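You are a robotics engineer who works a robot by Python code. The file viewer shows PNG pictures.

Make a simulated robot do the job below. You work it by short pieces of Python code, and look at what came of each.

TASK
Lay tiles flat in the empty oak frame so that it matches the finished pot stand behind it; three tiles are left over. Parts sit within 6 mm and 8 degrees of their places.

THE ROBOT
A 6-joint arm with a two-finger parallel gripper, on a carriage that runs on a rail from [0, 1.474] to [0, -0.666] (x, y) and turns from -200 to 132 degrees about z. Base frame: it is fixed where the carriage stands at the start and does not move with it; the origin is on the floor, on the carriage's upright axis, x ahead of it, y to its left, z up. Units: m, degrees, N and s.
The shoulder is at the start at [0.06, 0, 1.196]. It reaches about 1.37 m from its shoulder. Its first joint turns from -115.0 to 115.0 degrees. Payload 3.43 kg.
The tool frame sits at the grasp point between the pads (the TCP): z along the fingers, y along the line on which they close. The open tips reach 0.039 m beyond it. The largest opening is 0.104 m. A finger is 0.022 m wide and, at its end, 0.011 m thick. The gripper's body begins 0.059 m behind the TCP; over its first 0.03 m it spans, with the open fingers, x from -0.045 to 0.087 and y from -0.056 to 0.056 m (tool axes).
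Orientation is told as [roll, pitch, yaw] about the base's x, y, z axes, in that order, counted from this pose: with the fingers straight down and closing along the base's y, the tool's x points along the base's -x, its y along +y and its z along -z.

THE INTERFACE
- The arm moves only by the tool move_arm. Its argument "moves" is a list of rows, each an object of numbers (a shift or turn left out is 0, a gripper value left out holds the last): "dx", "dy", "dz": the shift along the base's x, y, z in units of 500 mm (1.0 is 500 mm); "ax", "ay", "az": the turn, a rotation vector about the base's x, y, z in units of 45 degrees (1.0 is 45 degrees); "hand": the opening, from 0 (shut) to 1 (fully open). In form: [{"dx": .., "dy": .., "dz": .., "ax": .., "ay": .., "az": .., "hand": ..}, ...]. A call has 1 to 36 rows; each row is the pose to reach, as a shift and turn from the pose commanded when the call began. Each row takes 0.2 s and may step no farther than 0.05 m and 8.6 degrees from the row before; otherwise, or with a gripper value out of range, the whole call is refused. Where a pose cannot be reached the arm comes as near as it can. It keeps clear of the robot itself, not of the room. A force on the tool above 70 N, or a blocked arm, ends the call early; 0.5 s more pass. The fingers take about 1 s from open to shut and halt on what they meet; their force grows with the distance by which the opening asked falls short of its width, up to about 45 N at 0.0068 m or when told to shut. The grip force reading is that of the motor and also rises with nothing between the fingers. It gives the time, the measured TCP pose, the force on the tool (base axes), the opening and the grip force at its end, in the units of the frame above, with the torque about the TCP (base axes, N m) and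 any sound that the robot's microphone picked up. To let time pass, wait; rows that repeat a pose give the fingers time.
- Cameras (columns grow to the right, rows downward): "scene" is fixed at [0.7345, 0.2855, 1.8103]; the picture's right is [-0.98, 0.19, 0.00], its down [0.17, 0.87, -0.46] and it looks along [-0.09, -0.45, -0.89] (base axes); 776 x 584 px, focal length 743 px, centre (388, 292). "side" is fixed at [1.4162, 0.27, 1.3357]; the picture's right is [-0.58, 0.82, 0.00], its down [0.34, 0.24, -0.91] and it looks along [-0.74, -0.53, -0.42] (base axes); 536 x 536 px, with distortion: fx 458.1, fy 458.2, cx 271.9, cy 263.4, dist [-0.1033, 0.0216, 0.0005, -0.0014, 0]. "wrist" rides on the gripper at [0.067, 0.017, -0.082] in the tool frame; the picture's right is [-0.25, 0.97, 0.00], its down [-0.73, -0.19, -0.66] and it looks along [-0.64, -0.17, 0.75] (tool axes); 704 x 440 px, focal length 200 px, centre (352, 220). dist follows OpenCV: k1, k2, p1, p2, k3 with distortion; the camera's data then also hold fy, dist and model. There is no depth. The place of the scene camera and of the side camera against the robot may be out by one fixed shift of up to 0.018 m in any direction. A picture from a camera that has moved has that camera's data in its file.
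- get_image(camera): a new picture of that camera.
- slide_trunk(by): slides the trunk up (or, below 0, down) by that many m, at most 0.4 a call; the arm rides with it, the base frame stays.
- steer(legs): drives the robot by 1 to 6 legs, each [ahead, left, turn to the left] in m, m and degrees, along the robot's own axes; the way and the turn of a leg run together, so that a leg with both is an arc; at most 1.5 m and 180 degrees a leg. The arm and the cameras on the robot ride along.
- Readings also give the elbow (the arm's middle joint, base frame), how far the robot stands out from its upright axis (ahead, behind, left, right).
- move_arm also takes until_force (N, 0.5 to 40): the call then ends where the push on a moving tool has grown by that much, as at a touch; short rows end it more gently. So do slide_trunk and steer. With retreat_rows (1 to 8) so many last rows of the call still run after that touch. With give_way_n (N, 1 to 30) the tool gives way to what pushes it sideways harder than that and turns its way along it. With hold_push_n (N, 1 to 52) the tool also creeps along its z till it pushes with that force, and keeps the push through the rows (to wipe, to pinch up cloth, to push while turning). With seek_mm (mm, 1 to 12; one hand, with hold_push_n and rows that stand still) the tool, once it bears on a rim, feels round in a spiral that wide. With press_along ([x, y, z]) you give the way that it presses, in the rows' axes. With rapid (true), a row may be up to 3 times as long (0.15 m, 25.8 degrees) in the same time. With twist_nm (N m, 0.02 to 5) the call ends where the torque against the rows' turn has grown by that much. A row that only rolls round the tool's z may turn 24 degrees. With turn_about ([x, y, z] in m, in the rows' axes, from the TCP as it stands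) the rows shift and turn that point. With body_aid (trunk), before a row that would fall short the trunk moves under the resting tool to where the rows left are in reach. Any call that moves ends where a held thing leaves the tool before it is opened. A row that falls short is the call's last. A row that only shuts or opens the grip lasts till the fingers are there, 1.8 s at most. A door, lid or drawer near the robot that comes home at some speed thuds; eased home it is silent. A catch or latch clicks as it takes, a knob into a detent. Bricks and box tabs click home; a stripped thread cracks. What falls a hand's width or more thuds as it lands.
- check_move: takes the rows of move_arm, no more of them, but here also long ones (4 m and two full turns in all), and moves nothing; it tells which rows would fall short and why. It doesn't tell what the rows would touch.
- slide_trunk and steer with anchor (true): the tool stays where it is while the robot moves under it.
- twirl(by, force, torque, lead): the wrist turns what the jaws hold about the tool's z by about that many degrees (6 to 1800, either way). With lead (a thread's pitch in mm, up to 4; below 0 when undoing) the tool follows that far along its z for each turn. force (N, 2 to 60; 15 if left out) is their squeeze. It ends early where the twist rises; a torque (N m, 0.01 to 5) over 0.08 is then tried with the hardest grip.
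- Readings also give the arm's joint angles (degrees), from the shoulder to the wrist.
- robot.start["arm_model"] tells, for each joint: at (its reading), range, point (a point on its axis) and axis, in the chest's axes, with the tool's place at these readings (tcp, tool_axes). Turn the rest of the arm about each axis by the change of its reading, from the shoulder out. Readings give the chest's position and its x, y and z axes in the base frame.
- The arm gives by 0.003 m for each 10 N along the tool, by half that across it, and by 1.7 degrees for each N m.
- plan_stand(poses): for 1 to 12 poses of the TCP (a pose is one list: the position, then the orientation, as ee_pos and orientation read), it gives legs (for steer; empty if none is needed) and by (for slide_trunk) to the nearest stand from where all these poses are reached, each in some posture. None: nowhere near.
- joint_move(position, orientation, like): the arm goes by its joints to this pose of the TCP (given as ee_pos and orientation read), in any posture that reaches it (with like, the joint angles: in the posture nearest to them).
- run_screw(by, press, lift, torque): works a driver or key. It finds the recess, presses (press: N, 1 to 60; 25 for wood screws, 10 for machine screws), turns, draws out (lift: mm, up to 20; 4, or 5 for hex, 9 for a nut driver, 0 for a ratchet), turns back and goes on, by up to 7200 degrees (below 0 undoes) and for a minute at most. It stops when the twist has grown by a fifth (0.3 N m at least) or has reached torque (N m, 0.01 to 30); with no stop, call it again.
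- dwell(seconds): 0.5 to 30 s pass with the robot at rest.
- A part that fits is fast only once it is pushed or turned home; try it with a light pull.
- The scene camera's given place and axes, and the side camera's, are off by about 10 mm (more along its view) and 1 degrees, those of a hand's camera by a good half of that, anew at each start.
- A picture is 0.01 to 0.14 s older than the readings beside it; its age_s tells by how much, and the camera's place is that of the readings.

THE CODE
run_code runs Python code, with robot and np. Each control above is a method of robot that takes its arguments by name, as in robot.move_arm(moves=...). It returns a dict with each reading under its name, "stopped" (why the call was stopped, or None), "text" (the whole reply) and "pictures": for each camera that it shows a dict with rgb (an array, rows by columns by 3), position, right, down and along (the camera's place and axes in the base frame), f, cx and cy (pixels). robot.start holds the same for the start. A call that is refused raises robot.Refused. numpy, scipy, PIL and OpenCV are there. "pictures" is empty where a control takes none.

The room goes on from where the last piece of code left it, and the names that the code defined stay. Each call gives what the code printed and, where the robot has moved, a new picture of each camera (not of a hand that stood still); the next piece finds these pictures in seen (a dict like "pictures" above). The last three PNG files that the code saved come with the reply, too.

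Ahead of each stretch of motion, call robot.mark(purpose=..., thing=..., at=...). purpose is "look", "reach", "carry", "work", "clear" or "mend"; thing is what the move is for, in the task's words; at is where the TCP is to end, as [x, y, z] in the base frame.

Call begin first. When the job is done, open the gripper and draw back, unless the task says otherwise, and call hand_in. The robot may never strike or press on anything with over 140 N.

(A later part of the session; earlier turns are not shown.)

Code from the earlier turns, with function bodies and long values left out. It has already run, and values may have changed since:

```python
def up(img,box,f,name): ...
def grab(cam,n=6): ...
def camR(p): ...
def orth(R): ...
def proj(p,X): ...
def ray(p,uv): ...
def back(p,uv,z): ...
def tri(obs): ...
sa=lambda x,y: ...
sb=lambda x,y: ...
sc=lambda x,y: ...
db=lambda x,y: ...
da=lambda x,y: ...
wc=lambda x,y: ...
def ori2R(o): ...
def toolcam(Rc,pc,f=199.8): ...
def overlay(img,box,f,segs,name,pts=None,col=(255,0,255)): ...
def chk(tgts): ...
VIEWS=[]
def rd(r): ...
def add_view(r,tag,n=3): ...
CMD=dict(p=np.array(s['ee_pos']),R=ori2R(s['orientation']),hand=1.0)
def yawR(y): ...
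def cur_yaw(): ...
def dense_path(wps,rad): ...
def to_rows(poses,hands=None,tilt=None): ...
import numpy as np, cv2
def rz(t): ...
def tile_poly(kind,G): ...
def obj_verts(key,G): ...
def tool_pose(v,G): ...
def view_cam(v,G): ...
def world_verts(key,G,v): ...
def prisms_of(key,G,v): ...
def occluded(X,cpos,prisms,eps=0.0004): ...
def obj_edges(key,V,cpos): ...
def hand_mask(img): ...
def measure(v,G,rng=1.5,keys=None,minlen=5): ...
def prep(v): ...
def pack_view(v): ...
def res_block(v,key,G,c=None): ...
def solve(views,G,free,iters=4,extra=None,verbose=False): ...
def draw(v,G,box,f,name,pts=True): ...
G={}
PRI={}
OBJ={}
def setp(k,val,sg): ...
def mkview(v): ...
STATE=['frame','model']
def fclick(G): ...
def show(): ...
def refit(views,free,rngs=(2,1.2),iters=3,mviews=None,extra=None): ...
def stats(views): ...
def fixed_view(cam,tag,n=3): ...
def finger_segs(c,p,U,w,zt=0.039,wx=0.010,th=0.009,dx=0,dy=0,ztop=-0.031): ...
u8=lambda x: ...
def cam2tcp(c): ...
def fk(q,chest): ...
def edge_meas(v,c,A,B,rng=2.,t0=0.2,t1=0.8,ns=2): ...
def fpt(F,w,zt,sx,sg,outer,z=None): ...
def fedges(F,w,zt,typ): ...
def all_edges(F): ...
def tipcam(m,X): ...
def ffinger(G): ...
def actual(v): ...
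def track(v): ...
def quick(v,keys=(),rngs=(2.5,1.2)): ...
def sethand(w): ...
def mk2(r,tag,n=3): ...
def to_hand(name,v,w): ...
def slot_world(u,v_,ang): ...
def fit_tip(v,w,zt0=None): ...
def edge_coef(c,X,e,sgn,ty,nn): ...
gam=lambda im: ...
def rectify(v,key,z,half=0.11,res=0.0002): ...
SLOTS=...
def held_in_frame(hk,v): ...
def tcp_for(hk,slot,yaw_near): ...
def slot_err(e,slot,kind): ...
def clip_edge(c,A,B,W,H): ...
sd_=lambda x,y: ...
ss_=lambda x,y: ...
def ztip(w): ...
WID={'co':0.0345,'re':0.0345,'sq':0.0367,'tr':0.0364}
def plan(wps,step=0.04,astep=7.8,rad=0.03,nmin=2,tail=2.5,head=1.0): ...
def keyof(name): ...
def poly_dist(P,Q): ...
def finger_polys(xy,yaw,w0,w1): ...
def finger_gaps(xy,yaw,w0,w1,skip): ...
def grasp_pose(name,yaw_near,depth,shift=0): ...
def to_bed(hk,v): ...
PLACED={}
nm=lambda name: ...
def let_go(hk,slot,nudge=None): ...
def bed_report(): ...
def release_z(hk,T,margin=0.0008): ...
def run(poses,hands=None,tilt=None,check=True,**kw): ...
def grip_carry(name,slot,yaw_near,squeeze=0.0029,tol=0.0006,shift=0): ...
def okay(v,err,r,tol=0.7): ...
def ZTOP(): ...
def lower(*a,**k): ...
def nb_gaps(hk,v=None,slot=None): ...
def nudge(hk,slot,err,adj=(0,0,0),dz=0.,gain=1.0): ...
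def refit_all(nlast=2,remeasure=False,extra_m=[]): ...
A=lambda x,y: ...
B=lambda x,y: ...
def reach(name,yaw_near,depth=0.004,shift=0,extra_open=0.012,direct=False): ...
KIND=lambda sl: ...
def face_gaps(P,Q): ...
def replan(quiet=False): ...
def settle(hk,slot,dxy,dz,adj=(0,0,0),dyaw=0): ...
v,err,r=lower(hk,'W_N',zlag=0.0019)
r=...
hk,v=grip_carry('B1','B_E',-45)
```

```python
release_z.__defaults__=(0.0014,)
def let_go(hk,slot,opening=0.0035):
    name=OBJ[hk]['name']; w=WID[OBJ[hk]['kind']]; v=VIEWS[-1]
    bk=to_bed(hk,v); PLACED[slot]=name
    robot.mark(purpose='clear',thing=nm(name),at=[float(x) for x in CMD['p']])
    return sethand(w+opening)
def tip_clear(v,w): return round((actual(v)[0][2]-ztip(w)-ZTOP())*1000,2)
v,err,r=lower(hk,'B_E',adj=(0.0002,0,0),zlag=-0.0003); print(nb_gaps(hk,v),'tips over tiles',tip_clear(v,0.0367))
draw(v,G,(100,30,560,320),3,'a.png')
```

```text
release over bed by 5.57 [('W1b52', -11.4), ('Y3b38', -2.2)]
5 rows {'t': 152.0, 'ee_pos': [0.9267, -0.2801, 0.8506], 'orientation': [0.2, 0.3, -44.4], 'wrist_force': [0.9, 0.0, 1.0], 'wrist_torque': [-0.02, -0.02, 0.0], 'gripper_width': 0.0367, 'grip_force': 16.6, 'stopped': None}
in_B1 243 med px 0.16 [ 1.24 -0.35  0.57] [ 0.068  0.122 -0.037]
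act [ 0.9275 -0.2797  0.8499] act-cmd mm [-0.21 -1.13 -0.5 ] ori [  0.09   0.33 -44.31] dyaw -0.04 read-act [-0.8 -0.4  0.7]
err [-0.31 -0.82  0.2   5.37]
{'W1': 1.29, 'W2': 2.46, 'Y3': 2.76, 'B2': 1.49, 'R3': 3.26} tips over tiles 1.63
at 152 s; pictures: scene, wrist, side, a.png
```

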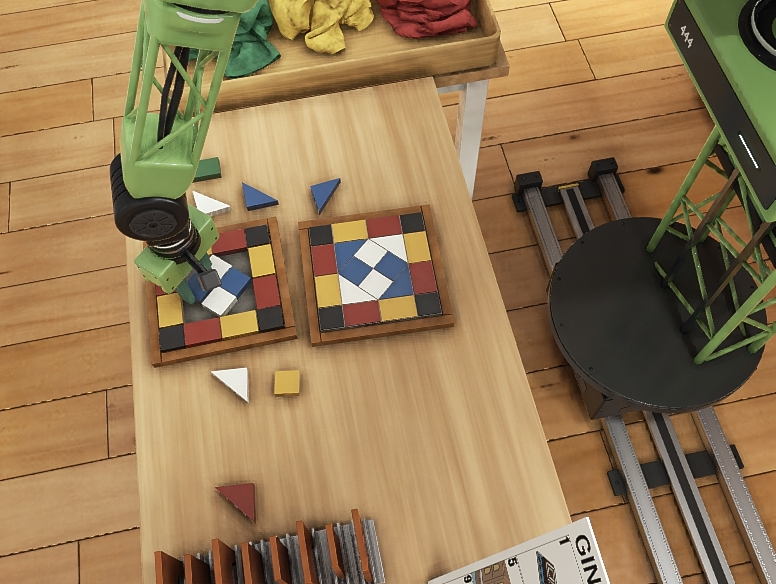

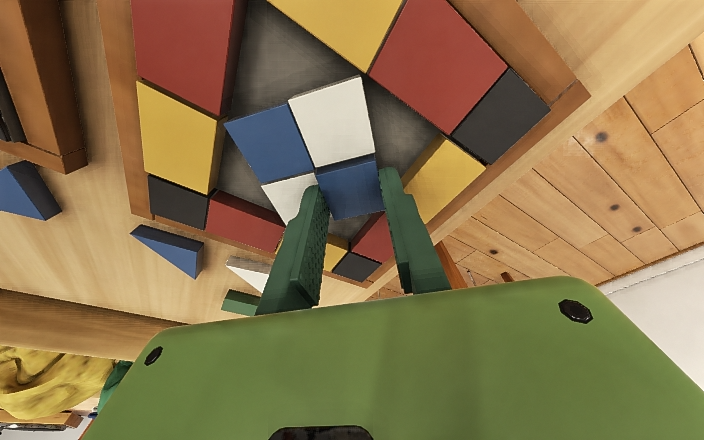

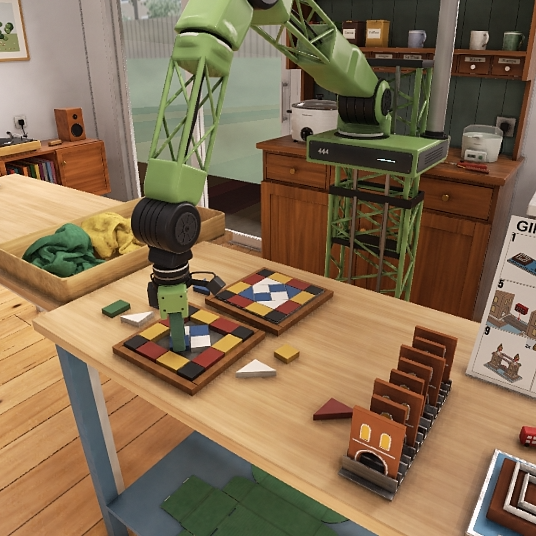

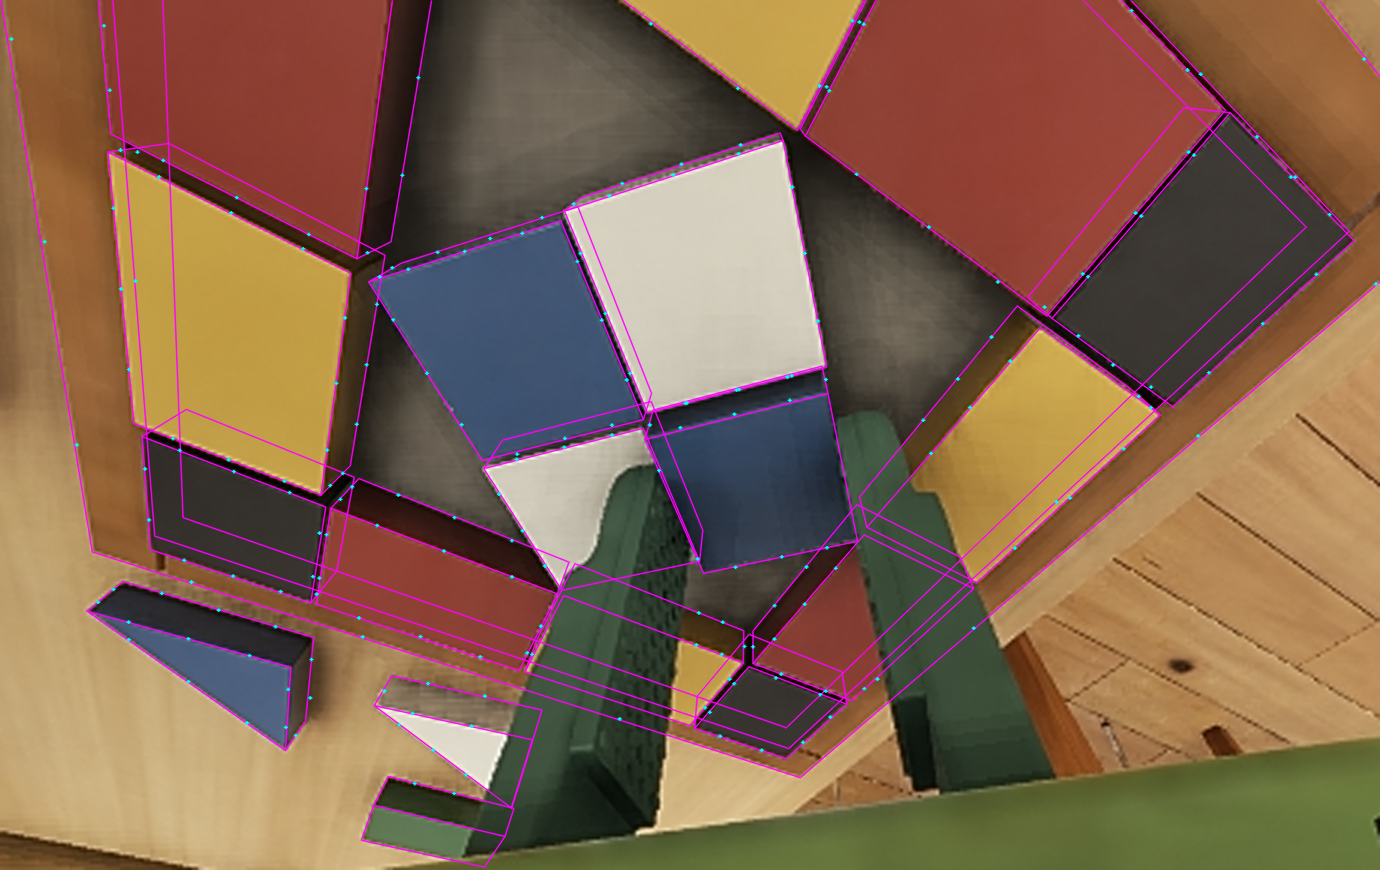

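```python
r=let_go(hk,'B_E',opening=0.0025); print(rd(r))
v0=mk2(r,'rel_B1'); quick(v0,[keyof('B1')],rngs=(2.5,1.2)); bed_report(); draw(v0,G,(100,30,560,320),3,'b.png')
OFF=np.array([0.0,-0.0003,-0.0003])
v=reach('WT2',-50,depth=0.0034)
draw(v,G,(0,0,704,330),2,'a.png')
```

```text
{'t': 152.9, 'ee_pos': [0.9264, -0.2802, 0.851], 'orientation': [0.1, 0.2, -44.3], 'wrist_force': [-0.9, 0.5, 2.3], 'wrist_torque': [-0.06, 0.03, -0.02], 'gripper_width': 0.0387, 'grip_force': 0.0, 'stopped': None}
  K++ K2 [-0.34  0.29  0.28];  K-+ K3 [ 0.32 -0.04  0.04];  R_N R2 [ 0.5   0.08 -0.1 ];  R_E R3 [ 0.1  -0.25  0.35];  R_W R4 [-0.04  1.65  0.17];  K+- K4 [-0.09 -0.43 -0.24];  Y_E Y3 [-0.81 -0.14  0.02];  Y_N Y4 [ 0.98  0.15 -0.08];  B_W B2 [ 0.07 -0.26  0.04];  K-- K1 [ 0.68 -0.41 -0.38];  R_S R1 [ 0.   -0.3   0.11];  Y_S Y2 [-0.31  0.12  0.23];  Y_W Y1 [-0.6   0.06  0.14];  W_S W1 [-0.25 -0.29  0.06];  W_N W2 [-0.96  0.29  0.1 ];  B_E B1 [-0.   -1.08 -0.35];
grasp [  0.8871  -0.1279   0.8348 -50.4233] finger gaps []
9 rows {'t': 155.0, 'ee_pos': [0.8877, -0.1269, 0.8382], 'orientation': [0.1, 0.0, -50.3], 'wrist_force': [-0.3, 0.7, -0.4], 'wrist_torque': [-0.01, -0.03, -0.02], 'gripper_width': 0.0479, 'grip_force': 0.0, 'stopped': None}
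at_WT2 93 med px 0.16 [ 0.88 -0.83 -0.8 ] [ 0.094  0.071 -0.031]
act [ 0.8874 -0.1273  0.8362] act-cmd mm [0.32 0.26 1.15] ori [ -0.08   0.11 -50.32] dyaw 0.1 read-act [0.3 0.4 2. ]
tile in hand frame [  0.27  -0.57 -24.52] depth when shut 1.95
at 155 s; pictures: scene, wrist, side, b.png, a.png
```

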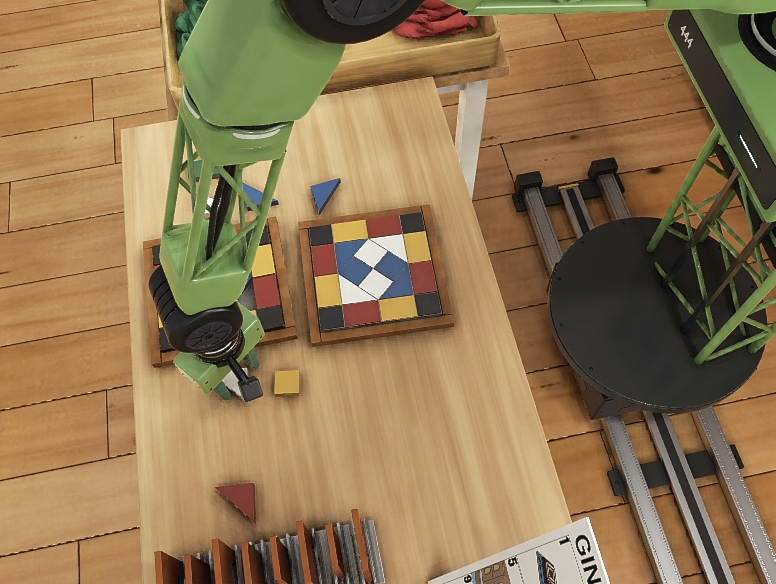

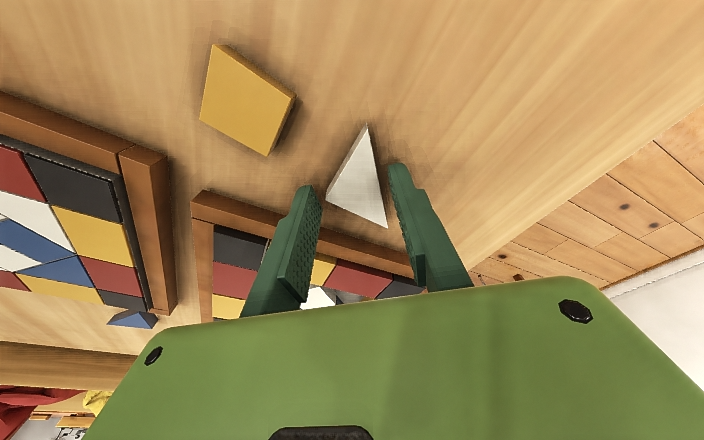

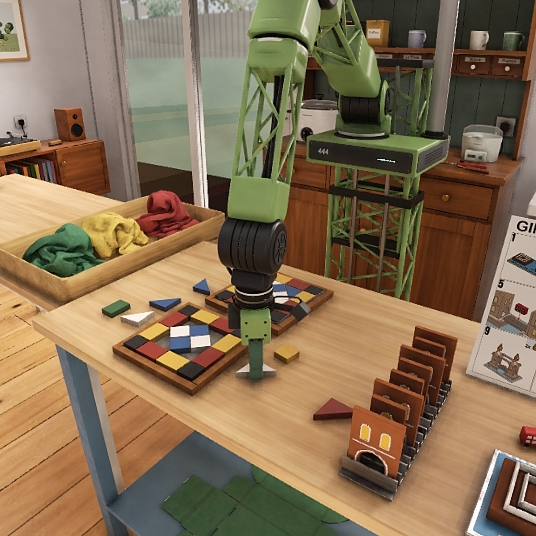

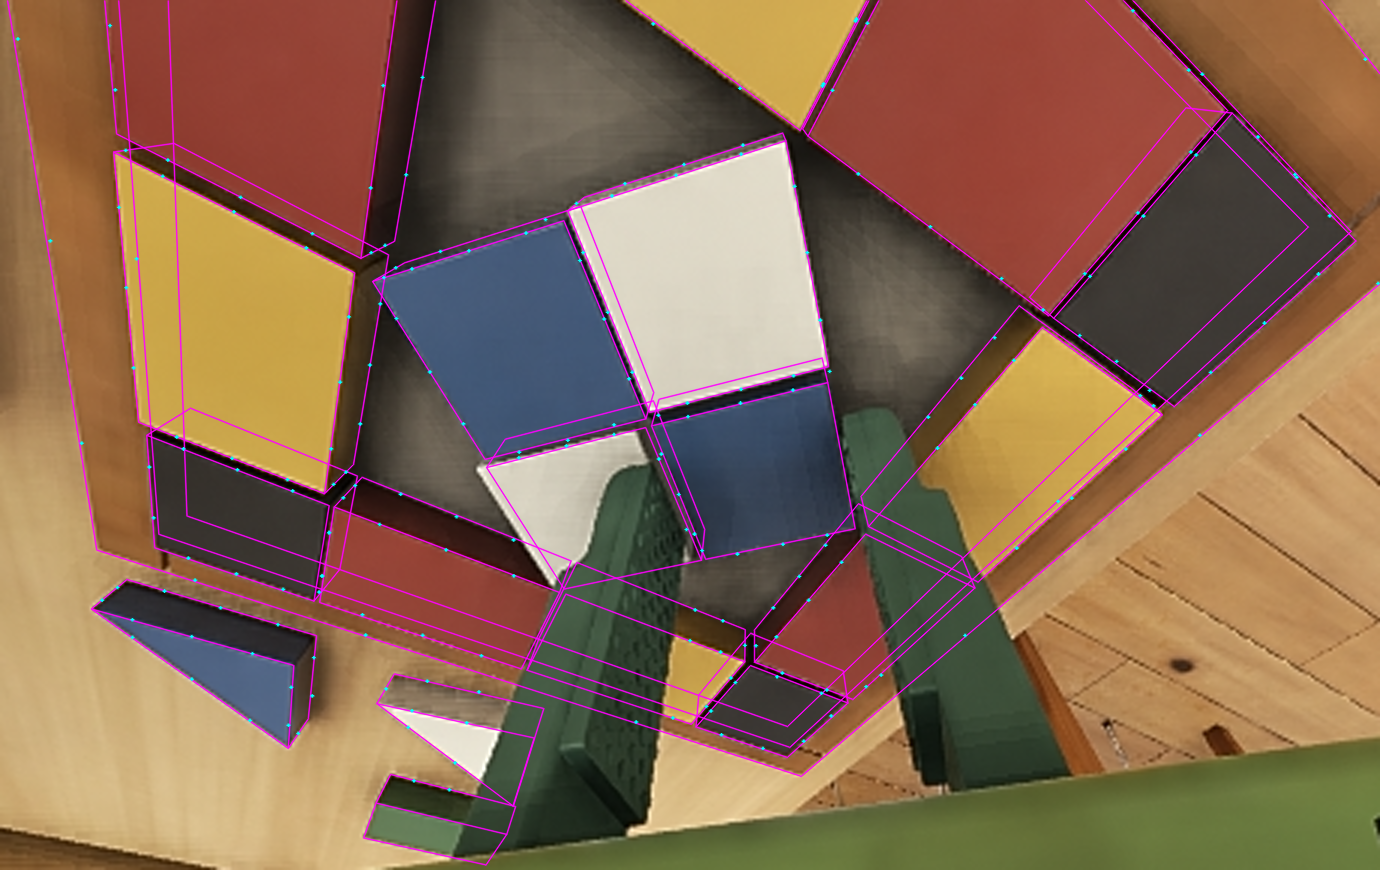

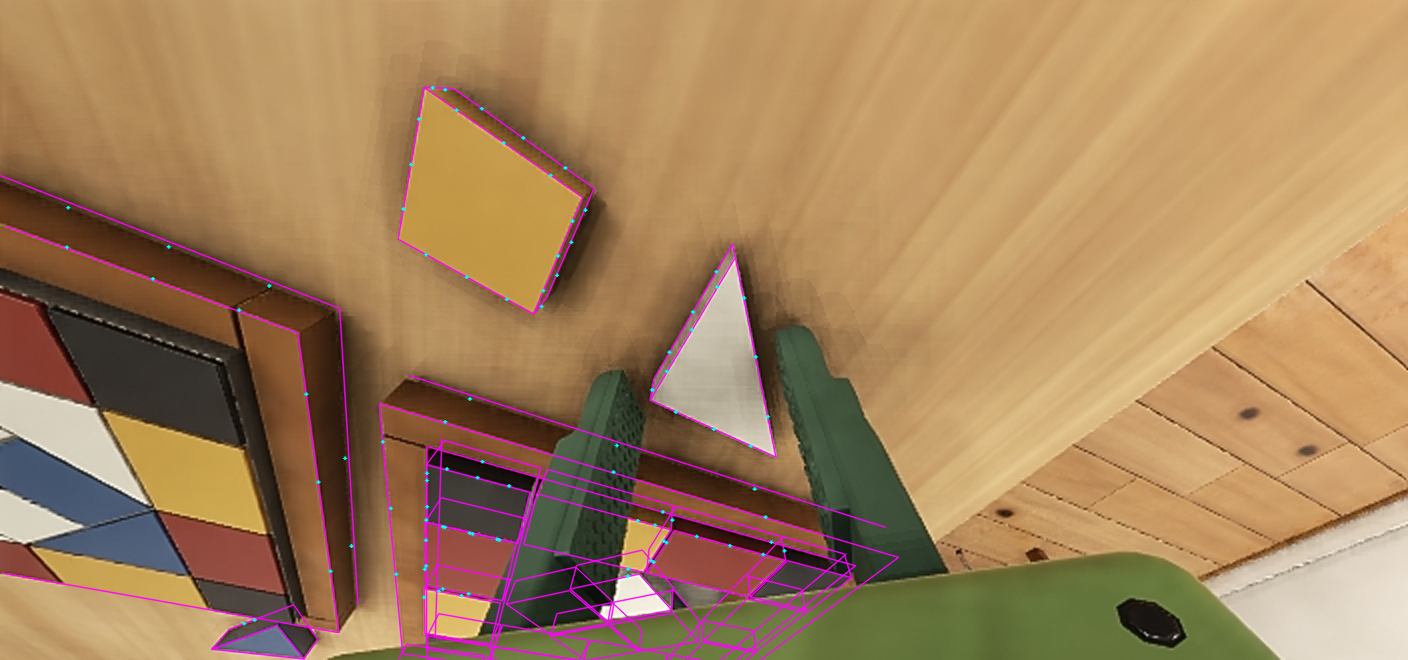

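```python
def new_version(name,views,sig=(.002,.002,.04)):
    k=keyof(name); nk=name+'b%d'%len(OBJ); OBJ[nk]=dict(OBJ[k]); setp(nk,G[k].copy(),sig); STATE[STATE.index(k)]=nk
    for w in views: w['objs'][w['objs'].index(k)]=nk
    return nk
nk=new_version('W1',VIEWS[-2:]); G[nk][:2]+=[-0.0012,-0.0012]
vd=fixed_view('side','atWT2'); m=np.zeros((536,536),bool); m[395:,350:]=True; m[:385,215:315]=True; vd['mask']=m
refit([v0,vd],[nk,keyof('B1')],rngs=(2.5,1.5,1.0),iters=2); bed_report(); replan()
draw(v0,G,(200,100,460,260),5,'a.png'); draw(vd,G,(130,300,250,390),10,'b.png')
```

```text
K++ K2 [-0.34  0.29  0.28];  K-+ K3 [ 0.32 -0.04  0.04];  R_N R2 [ 0.5   0.08 -0.1 ];  R_E R3 [ 0.1  -0.25  0.35];  R_W R4 [-0.04  1.65  0.17];  K+- K4 [-0.09 -0.43 -0.24];  Y_E Y3 [-0.81 -0.14  0.02];  Y_N Y4 [ 0.98  0.15 -0.08];  B_W B2 [ 0.07 -0.26  0.04];  K-- K1 [ 0.68 -0.41 -0.38];  R_S R1 [ 0.   -0.3   0.11];  Y_S Y2 [-0.31  0.12  0.23];  Y_W Y1 [-0.6   0.06  0.14];  W_S W1 [-2.28 -1.96 -0.32];  W_N W2 [-0.96  0.29  0.1 ];  B_E B1 [-0.22 -1.15  0.19];
BT+- [0.24 0.06 0.18] gap 1.63; WT-- [-1.63 -1.23 -0.46] gap 0.48; BT-+ [-0.38  0.29  0.37] gap 1.37; WT++ [-0.9  -0.12 -0.28] gap 1.76;
at 155 s; pictures: a.png, b.png
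```

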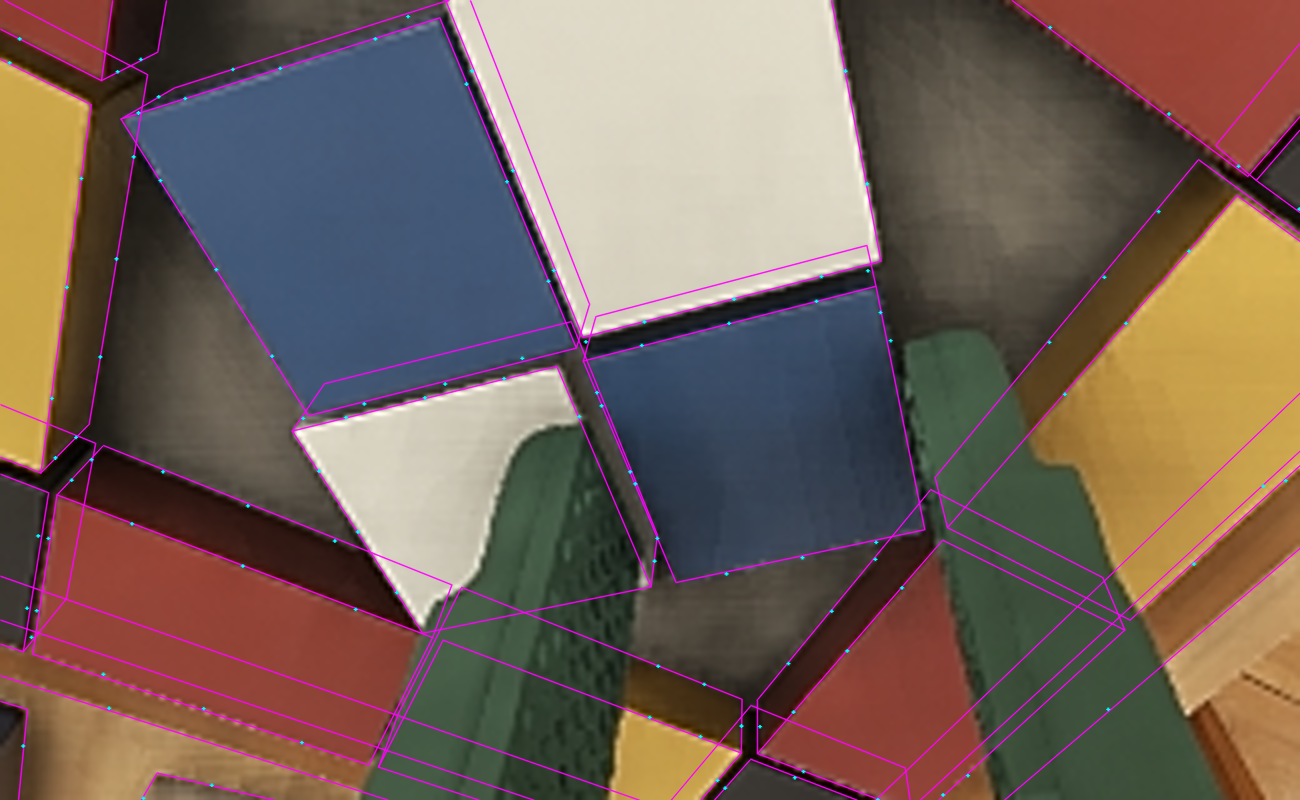

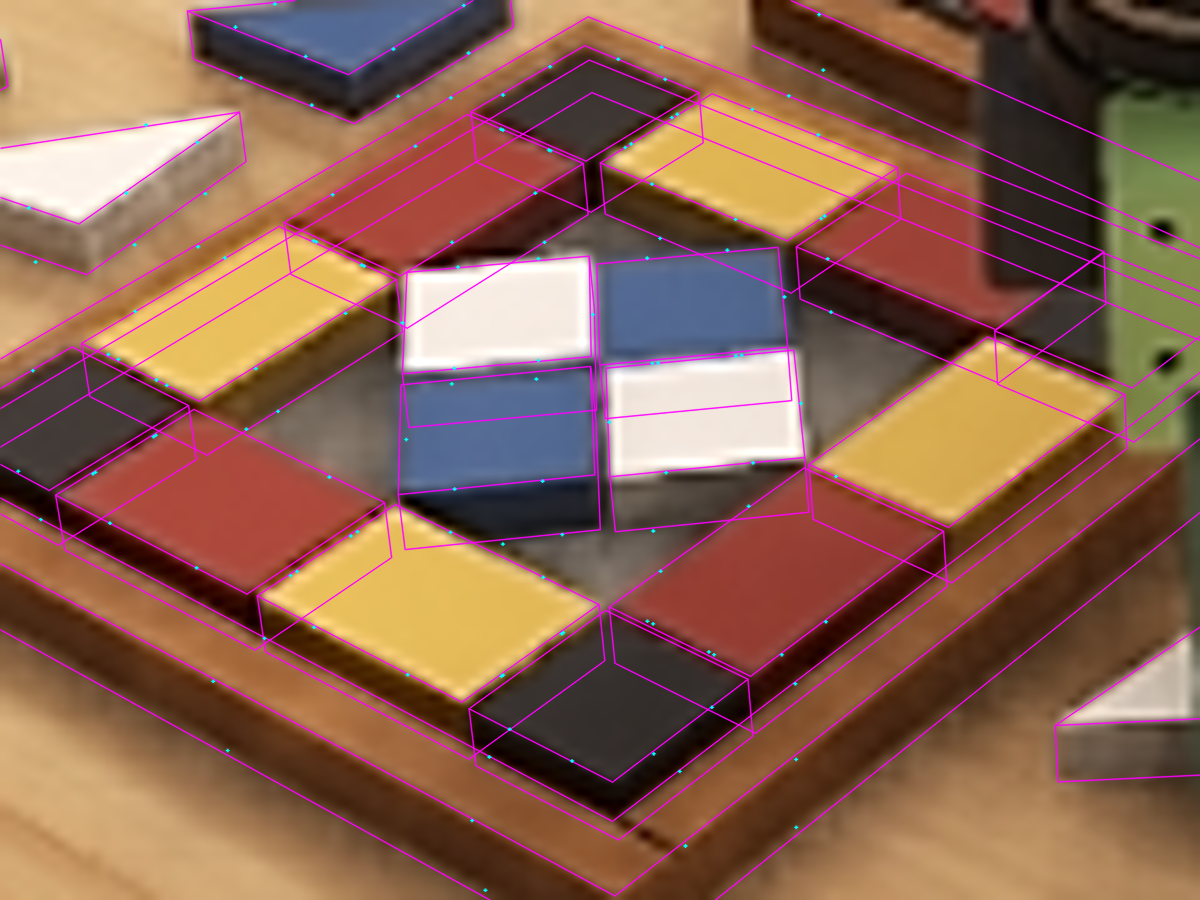

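```python
def nt2world(n,t): return slot_world((n+t)/2**.5,(n-t)/2**.5,-45)
def face_n(name,sg):
    f=G['frame']; P=(obj_verts(keyof(name),G)[:4,:2]-f[:2])@rz(f[2]); n=np.sort(P@np.array([1,1])/2**.5)
    return np.round((n[:2] if sg<0 else n[2:])*1000,2)
print('W1 SW',face_n('W1',-1),'B2 SW',face_n('B2',-1),'B1 SW',face_n('B1',-1),'B1 NE',face_n('B1',1),'W2 NE',face_n('W2',1))
w0=0.0825; T=nt2world(-0.00175,0.0105); print(T,finger_gaps(T[:2],T[2],w0,w0,None))
zt_=ZTOP()-0.005+0.0352
robot.mark(purpose='mend',thing='white square tile',at=[float(T[0]),float(T[1]),float(zt_)])
p=CMD['p']
P=plan([(p[0],p[1],0.882,cur_yaw()),(T[0],T[1],0.884,T[2]),(T[0],T[1],zt_+0.011,T[2])],step=0.036,rad=0.02,tail=3)
hs=[None if i<2 else min(w0,0.0484+0.012*(i-1))/0.104 for i in range(len(P))]
r=run(P,hands=hs); v=mk2(r,'mend_hov'); quick(v,[keyof('W1'),keyof('B1')],rngs=(4,2.5,1.2)); print(len(P),rd(r)); refit_all(); d=track(v); bed_report()
p,e=actual(v); print(finger_gaps(p[:2],e[2],r['gripper_width'],r['gripper_width'],None), fit_tip(v,r['gripper_width'])[0])
draw(v,G,(100,30,560,320),3,'a.png')
```

```text
W1 SW [-41.03 -40.87] B2 SW [-37.65 -37.63] B1 SW [-0.85 -0.62] B1 NE [35.75 35.97] W2 NE [36.78 36.85]
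[  0.90748188  -0.2871757  -44.57650022] [('W1b57', np.float64(2.0), np.float64(0.8217)), ('R1b46', np.float64(1.9), np.float64(0.8217)), ('W2b54', np.float64(2.7), np.float64(0.8217)), ('B1b56', np.float64(3.6), np.float64(0.8217)), ('Y3b38', np.float64(3.3), np.float64(0.8217)), ('B2b42', np.float64(5.4), np.float64(0.8217))]
10 {'t': 157.4, 'ee_pos': [0.9094, -0.286, 0.8626], 'orientation': [-0.1, 0.1, -44.7], 'wrist_force': [-0.4, 0.2, 0.1], 'wrist_torque': [-0.04, -0.03, 0.0], 'gripper_width': 0.0821, 'grip_force': 0.1, 'stopped': None}
act [ 0.9088 -0.2857  0.8628] act-cmd mm [ 1.29  1.43 -0.15] ori [ -0.31   0.26 -44.66] dyaw -0.08 read-act [ 0.6 -0.3 -0.2]
  K++ K2 [-0.36  0.3   0.23];  K-+ K3 [ 0.31 -0.05  0.04];  R_N R2 [ 0.48  0.1  -0.12];  R_E R3 [ 0.1  -0.25  0.37];  R_W R4 [-0.05  1.65  0.19];  K+- K4 [-0.1  -0.43 -0.23];  Y_E Y3 [-0.81 -0.13  0.02];  Y_N Y4 [ 0.96  0.14 -0.08];  B_W B2 [ 0.07 -0.26  0.08];  K-- K1 [ 0.66 -0.38 -0.41];  R_S R1 [-0.02 -0.32  0.07];  Y_S Y2 [-0.31  0.13  0.27];  Y_W Y1 [-0.61  0.07  0.15];  W_S W1 [-2.23 -1.9  -0.39];  W_N W2 [-1.02  0.29  0.19];  B_E B1 [-0.19 -1.17  0.39];
[('W1b57', np.float64(0.0), np.float64(0.8218)), ('R1b46', np.float64(3.5), np.float64(0.8218)), ('W2b54', np.float64(4.4), np.float64(0.8218)), ('B1b56', np.float64(5.3), np.float64(0.8218)), ('Y3b38', np.float64(2.1), np.float64(0.8218)), ('B2b42', np.float64(3.2), np.float64(0.8218))] [36.42  1.58 -0.08]
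at 157 s; pictures: scene, wrist, side, a.png
```

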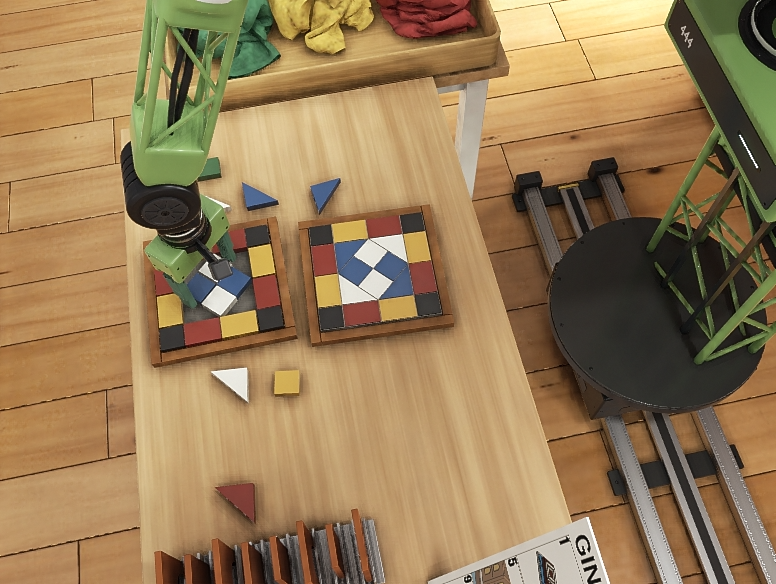

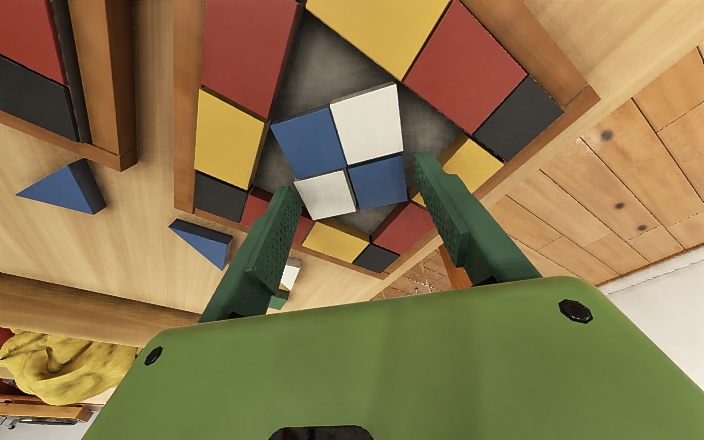

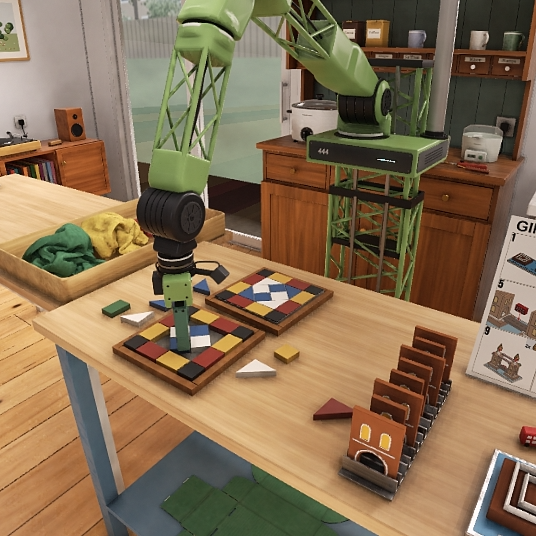

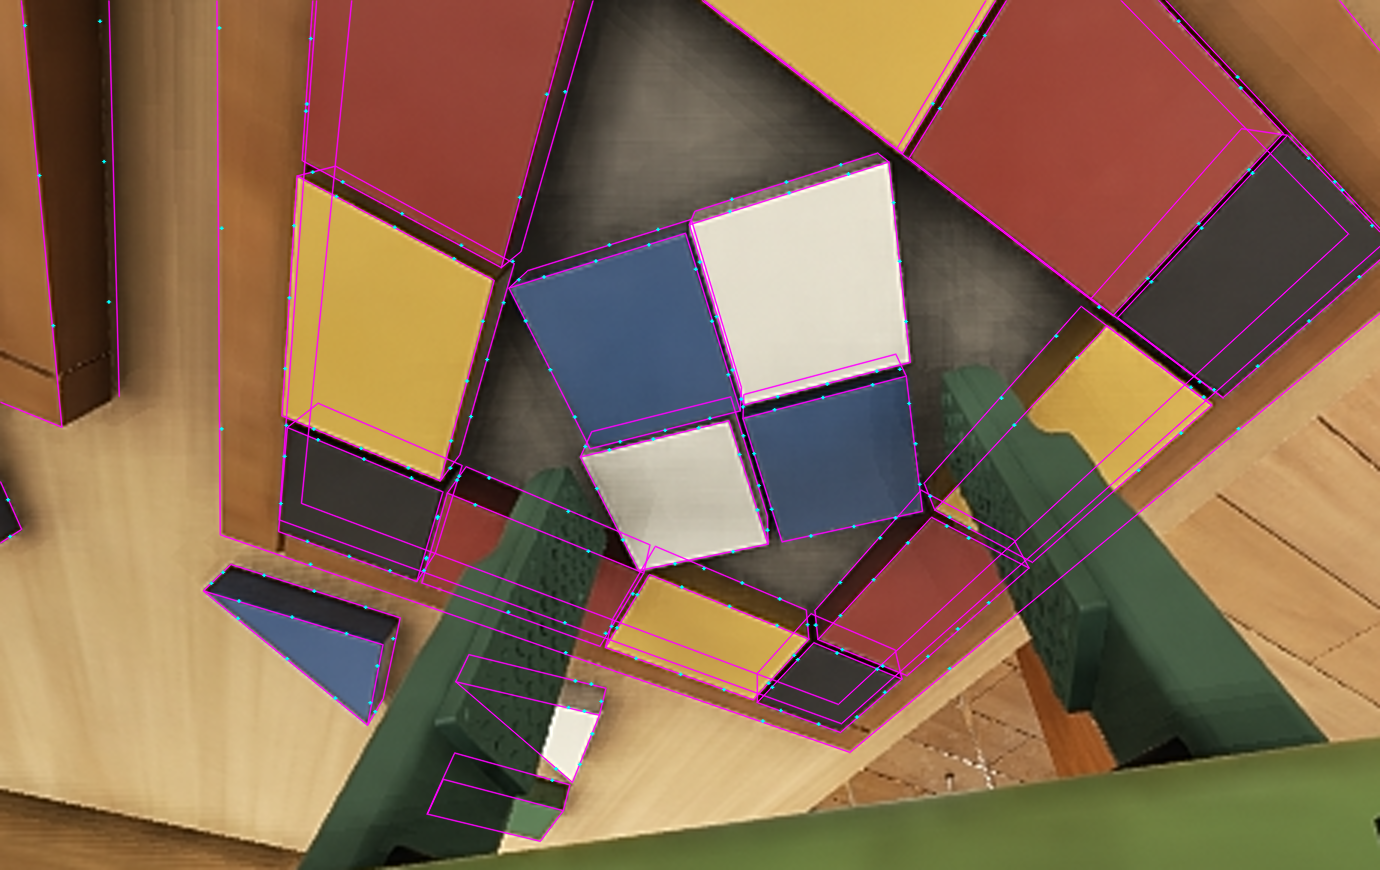

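```python
c=np.r_[CMD['p'],cur_yaw()]; dxy=np.array([-0.0010,-0.0011])
P=np.array([c+[dxy[0],dxy[1],-0.0092*f,0] for f in(0.07,0.25,0.58,0.86,1)])
r=run(P,until_force=3); v=mk2(r,'mend_in'); quick(v,[],rngs=(3,1.2)); print(rd(r)); d=track(v)
def hand_nt(v):
    p,e=actual(v); f=G['frame']; q=rz(-f[2])@(p[:2]-f[:2]); return np.array([q[0]+q[1],q[0]-q[1]])/2**.5
p,e=actual(v); print(hand_nt(v)*1000,finger_gaps(p[:2],e[2],r['gripper_width']+.001,r['gripper_width'],None),'tips under tops',(ZTOP()-p[2]+0.0364)*1000)
draw(v,G,(200,80,500,280),4,'a.png')
```

```text
{'t': 158.9, 'ee_pos': [0.9067, -0.288, 0.8535], 'orientation': [-0.1, 0.1, -44.7], 'wrist_force': [0.2, -0.4, 0.6], 'wrist_torque': [0.02, 0.01, -0.03], 'gripper_width': 0.0821, 'grip_force': 0.0, 'stopped': None}
act [ 0.9067 -0.2872  0.8529] act-cmd mm [ 0.27  1.04 -0.83] ori [ -0.34   0.27 -44.68] dyaw -0.11 read-act [-0.  -0.8  0.6]
[-2.3195847  10.02373031] [('W1b57', np.float64(3.0), np.float64(0.8218)), ('R1b46', np.float64(2.1), np.float64(0.8218)), ('W2b54', np.float64(2.4), np.float64(0.8218)), ('B1b56', np.float64(3.3), np.float64(0.8218)), ('Y3b38', np.float64(4.1), np.float64(0.8218)), ('B2b42', np.float64(6.2), np.float64(0.8218))] tips under tops 5.290470802758699
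at 159 s; pictures: scene, wrist, side, a.png
```

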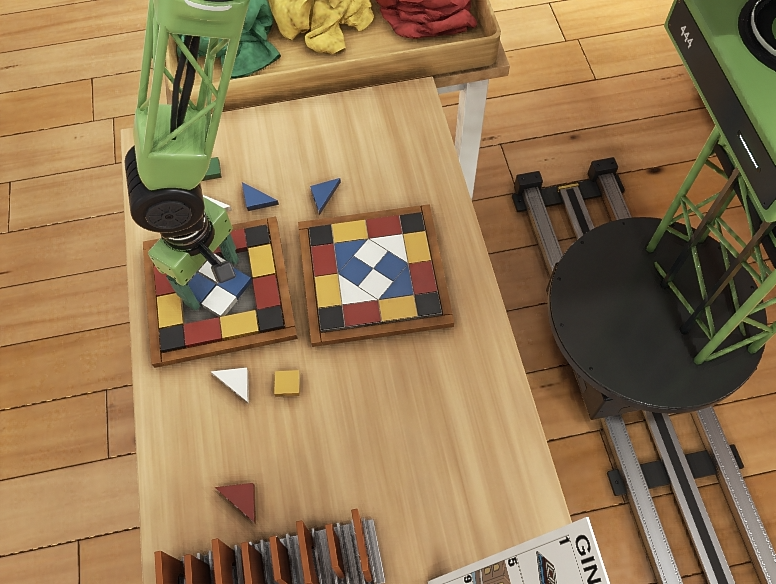

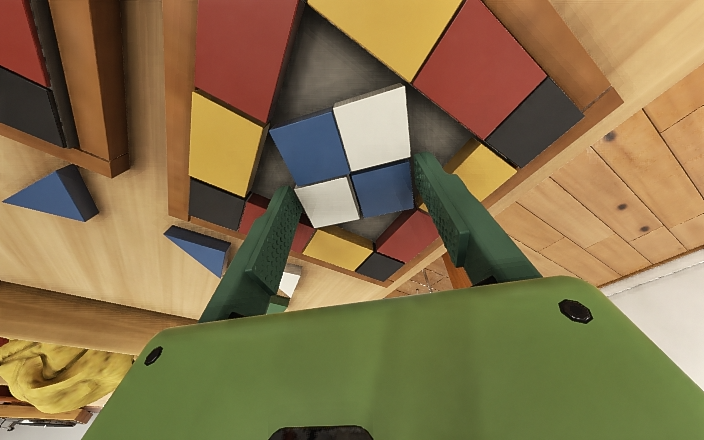

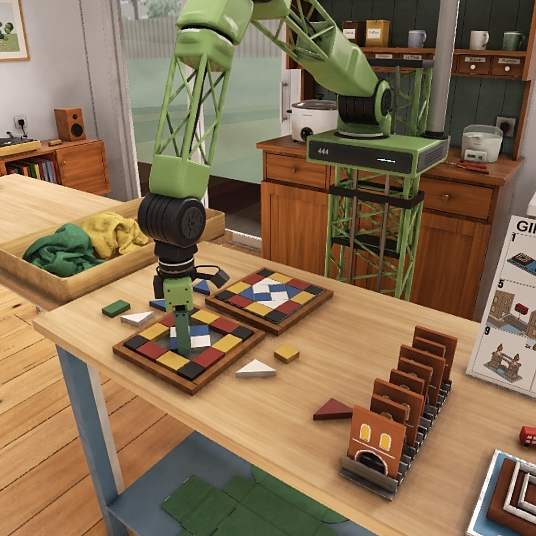

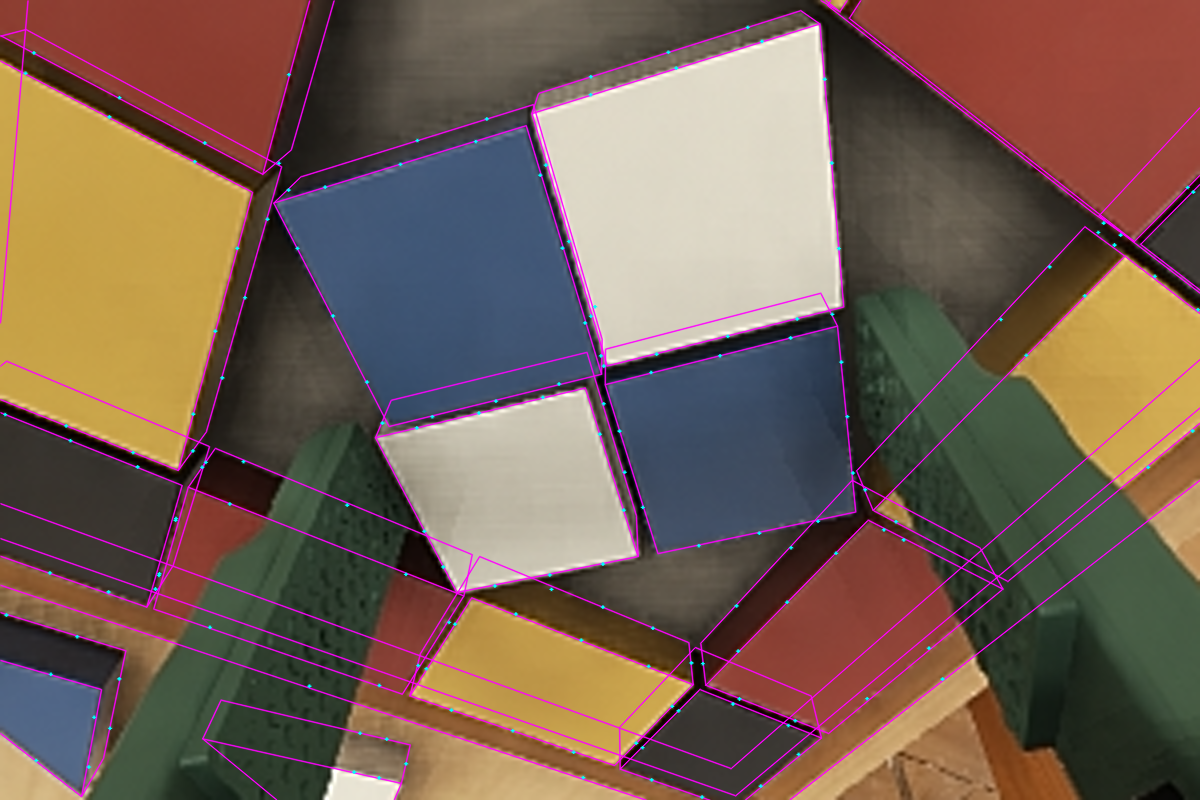

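```python
import inspect
from PIL import Image
v=VIEWS[-1]; print(v['key'], hand_nt(v)*1000, face_n('W1',-1), face_n('W1',1), face_n('W2',1), face_n('B1',1), face_n('B2',-1), face_n('B1',-1))
bed_report()
w=robot.get_image(camera='wrist'); s=robot.get_image(camera='scene')
wi=w['pictures']['wrist']['rgb'] if 'pictures' in w else w['rgb']
si=s['pictures']['scene']['rgb'] if 'pictures' in s else s['rgb']
Image.fromarray(np.asarray(wi).astype(np.uint8)).resize((1408,880),Image.LANCZOS).save('a.png')
Image.fromarray(np.asarray(si).astype(np.uint8)).save('b.png')
```

```text
v_63 [-2.3195847  10.02373031] [-40.99 -40.79] [-4.36 -4.16] [36.72 36.84] [35.7  36.06] [-37.68 -37.63] [-0.92 -0.56]
  K++ K2 [-0.36  0.3   0.23];  K-+ K3 [ 0.31 -0.05  0.04];  R_N R2 [ 0.48  0.1  -0.12];  R_E R3 [ 0.1  -0.25  0.37];  R_W R4 [-0.05  1.65  0.19];  K+- K4 [-0.1  -0.43 -0.23];  Y_E Y3 [-0.81 -0.13  0.02];  Y_N Y4 [ 0.96  0.14 -0.08];  B_W B2 [ 0.07 -0.26  0.08];  K-- K1 [ 0.66 -0.38 -0.41];  R_S R1 [-0.02 -0.32  0.07];  Y_S Y2 [-0.31  0.13  0.27];  Y_W Y1 [-0.61  0.07  0.15];  W_S W1 [-2.23 -1.9  -0.39];  W_N W2 [-1.02  0.29  0.19];  B_E B1 [-0.19 -1.17  0.39];
at 159 s; pictures: a.png, b.png
```

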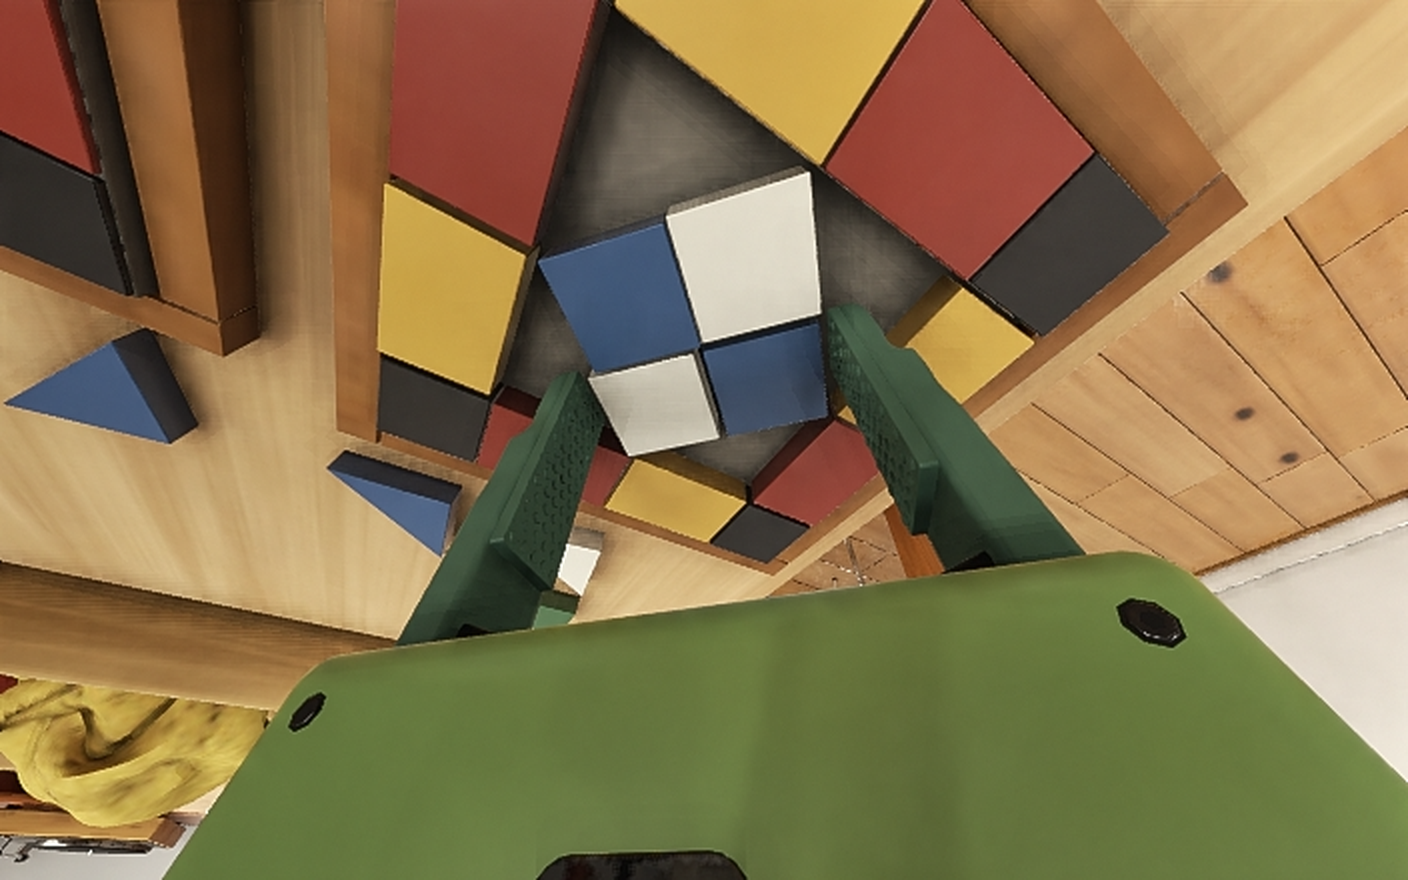

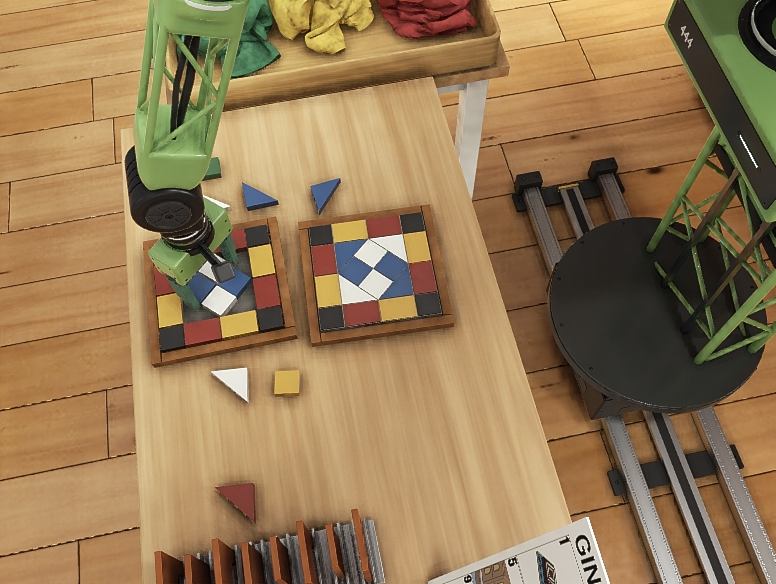

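```python
c=np.r_[CMD['p'],cur_yaw()]
d=rz(G['frame'][2])@np.array([1,1])/2**.5*0.0031
robot.mark(purpose='mend',thing='white square tile',at=[float(c[0]+d[0]),float(c[1]+d[1]),float(c[2])])
P=np.array([c+[d[0]*0.55,d[1]*0.55,0,0],c+[d[0],d[1],0,0]])
r=run(P,hands=[0.0765/0.104,0.0765/0.104],check=False); print(rd(r), r['gripper_width'], r['wrist_force'])
v=mk2(r,'mend_W1'); nk=new_version('W1',[v]); G[nk][:2]+=d/0.0031*0.003; PRI[nk]=(G[nk].copy(),PRI[nk][1])
quick(v,[nk],rngs=(3,2,1.2)); stats([v]); track(v)
print(hand_nt(v)*1000, 'W1',face_n('W1',-1), face_n('W1',1),'B1', face_n('B1',-1), face_n('B1',1),'B2', face_n('B2',-1),'W2',face_n('W2',1))
bed_report(); replan()
draw(v,G,(230,60,480,280),5,'a.png')
```

```text
{'t': 159.6, 'ee_pos': [0.9088, -0.2864, 0.854], 'orientation': [-0.2, 0.1, -44.7], 'wrist_force': [-0.3, -0.3, 0.0], 'wrist_torque': [-0.04, -0.03, 0.01], 'gripper_width': 0.0761, 'grip_force': 0.6, 'stopped': None} 0.0761 [-0.3, -0.3, 0.0]
mend_W1 240 med px 0.15 [ 0.63 -0.71  0.12] [-0.012  0.008 -0.042]
act [ 0.9088 -0.2863  0.8534] act-cmd mm [ 0.13 -0.27 -0.31] ori [ -0.34   0.24 -44.68] dyaw -0.1 read-act [ 0.  -0.1  0.6]
[-0.25368116 10.8470269 ] W1 [-38.52 -38.39] [-1.89 -1.76] B1 [-0.92 -0.56] [35.7  36.06] B2 [-37.68 -37.63] W2 [36.72 36.84]
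  K++ K2 [-0.36  0.3   0.23];  K-+ K3 [ 0.31 -0.05  0.04];  R_N R2 [ 0.48  0.1  -0.12];  R_E R3 [ 0.1  -0.25  0.37];  R_W R4 [-0.05  1.65  0.19];  K+- K4 [-0.1  -0.43 -0.23];  Y_E Y3 [-0.81 -0.13  0.02];  Y_N Y4 [ 0.96  0.14 -0.08];  B_W B2 [ 0.07 -0.26  0.08];  K-- K1 [ 0.66 -0.38 -0.41];  R_S R1 [-0.02 -0.32  0.07];  Y_S Y2 [-0.31  0.13  0.27];  Y_W Y1 [-0.61  0.07  0.15];  W_S W1 [-0.35 -0.33 -0.28];  W_N W2 [-1.02  0.29  0.19];  B_E B1 [-0.19 -1.17  0.39];
BT+- [0.32 0.03 0.26] gap 1.6; WT-- [-0.64 -0.36 -0.22] gap 1.56; BT-+ [-0.41  0.28  0.4 ] gap 1.36; WT++ [-0.91 -0.1  -0.25] gap 1.77;
at 160 s; pictures: scene, wrist, side, a.png
```

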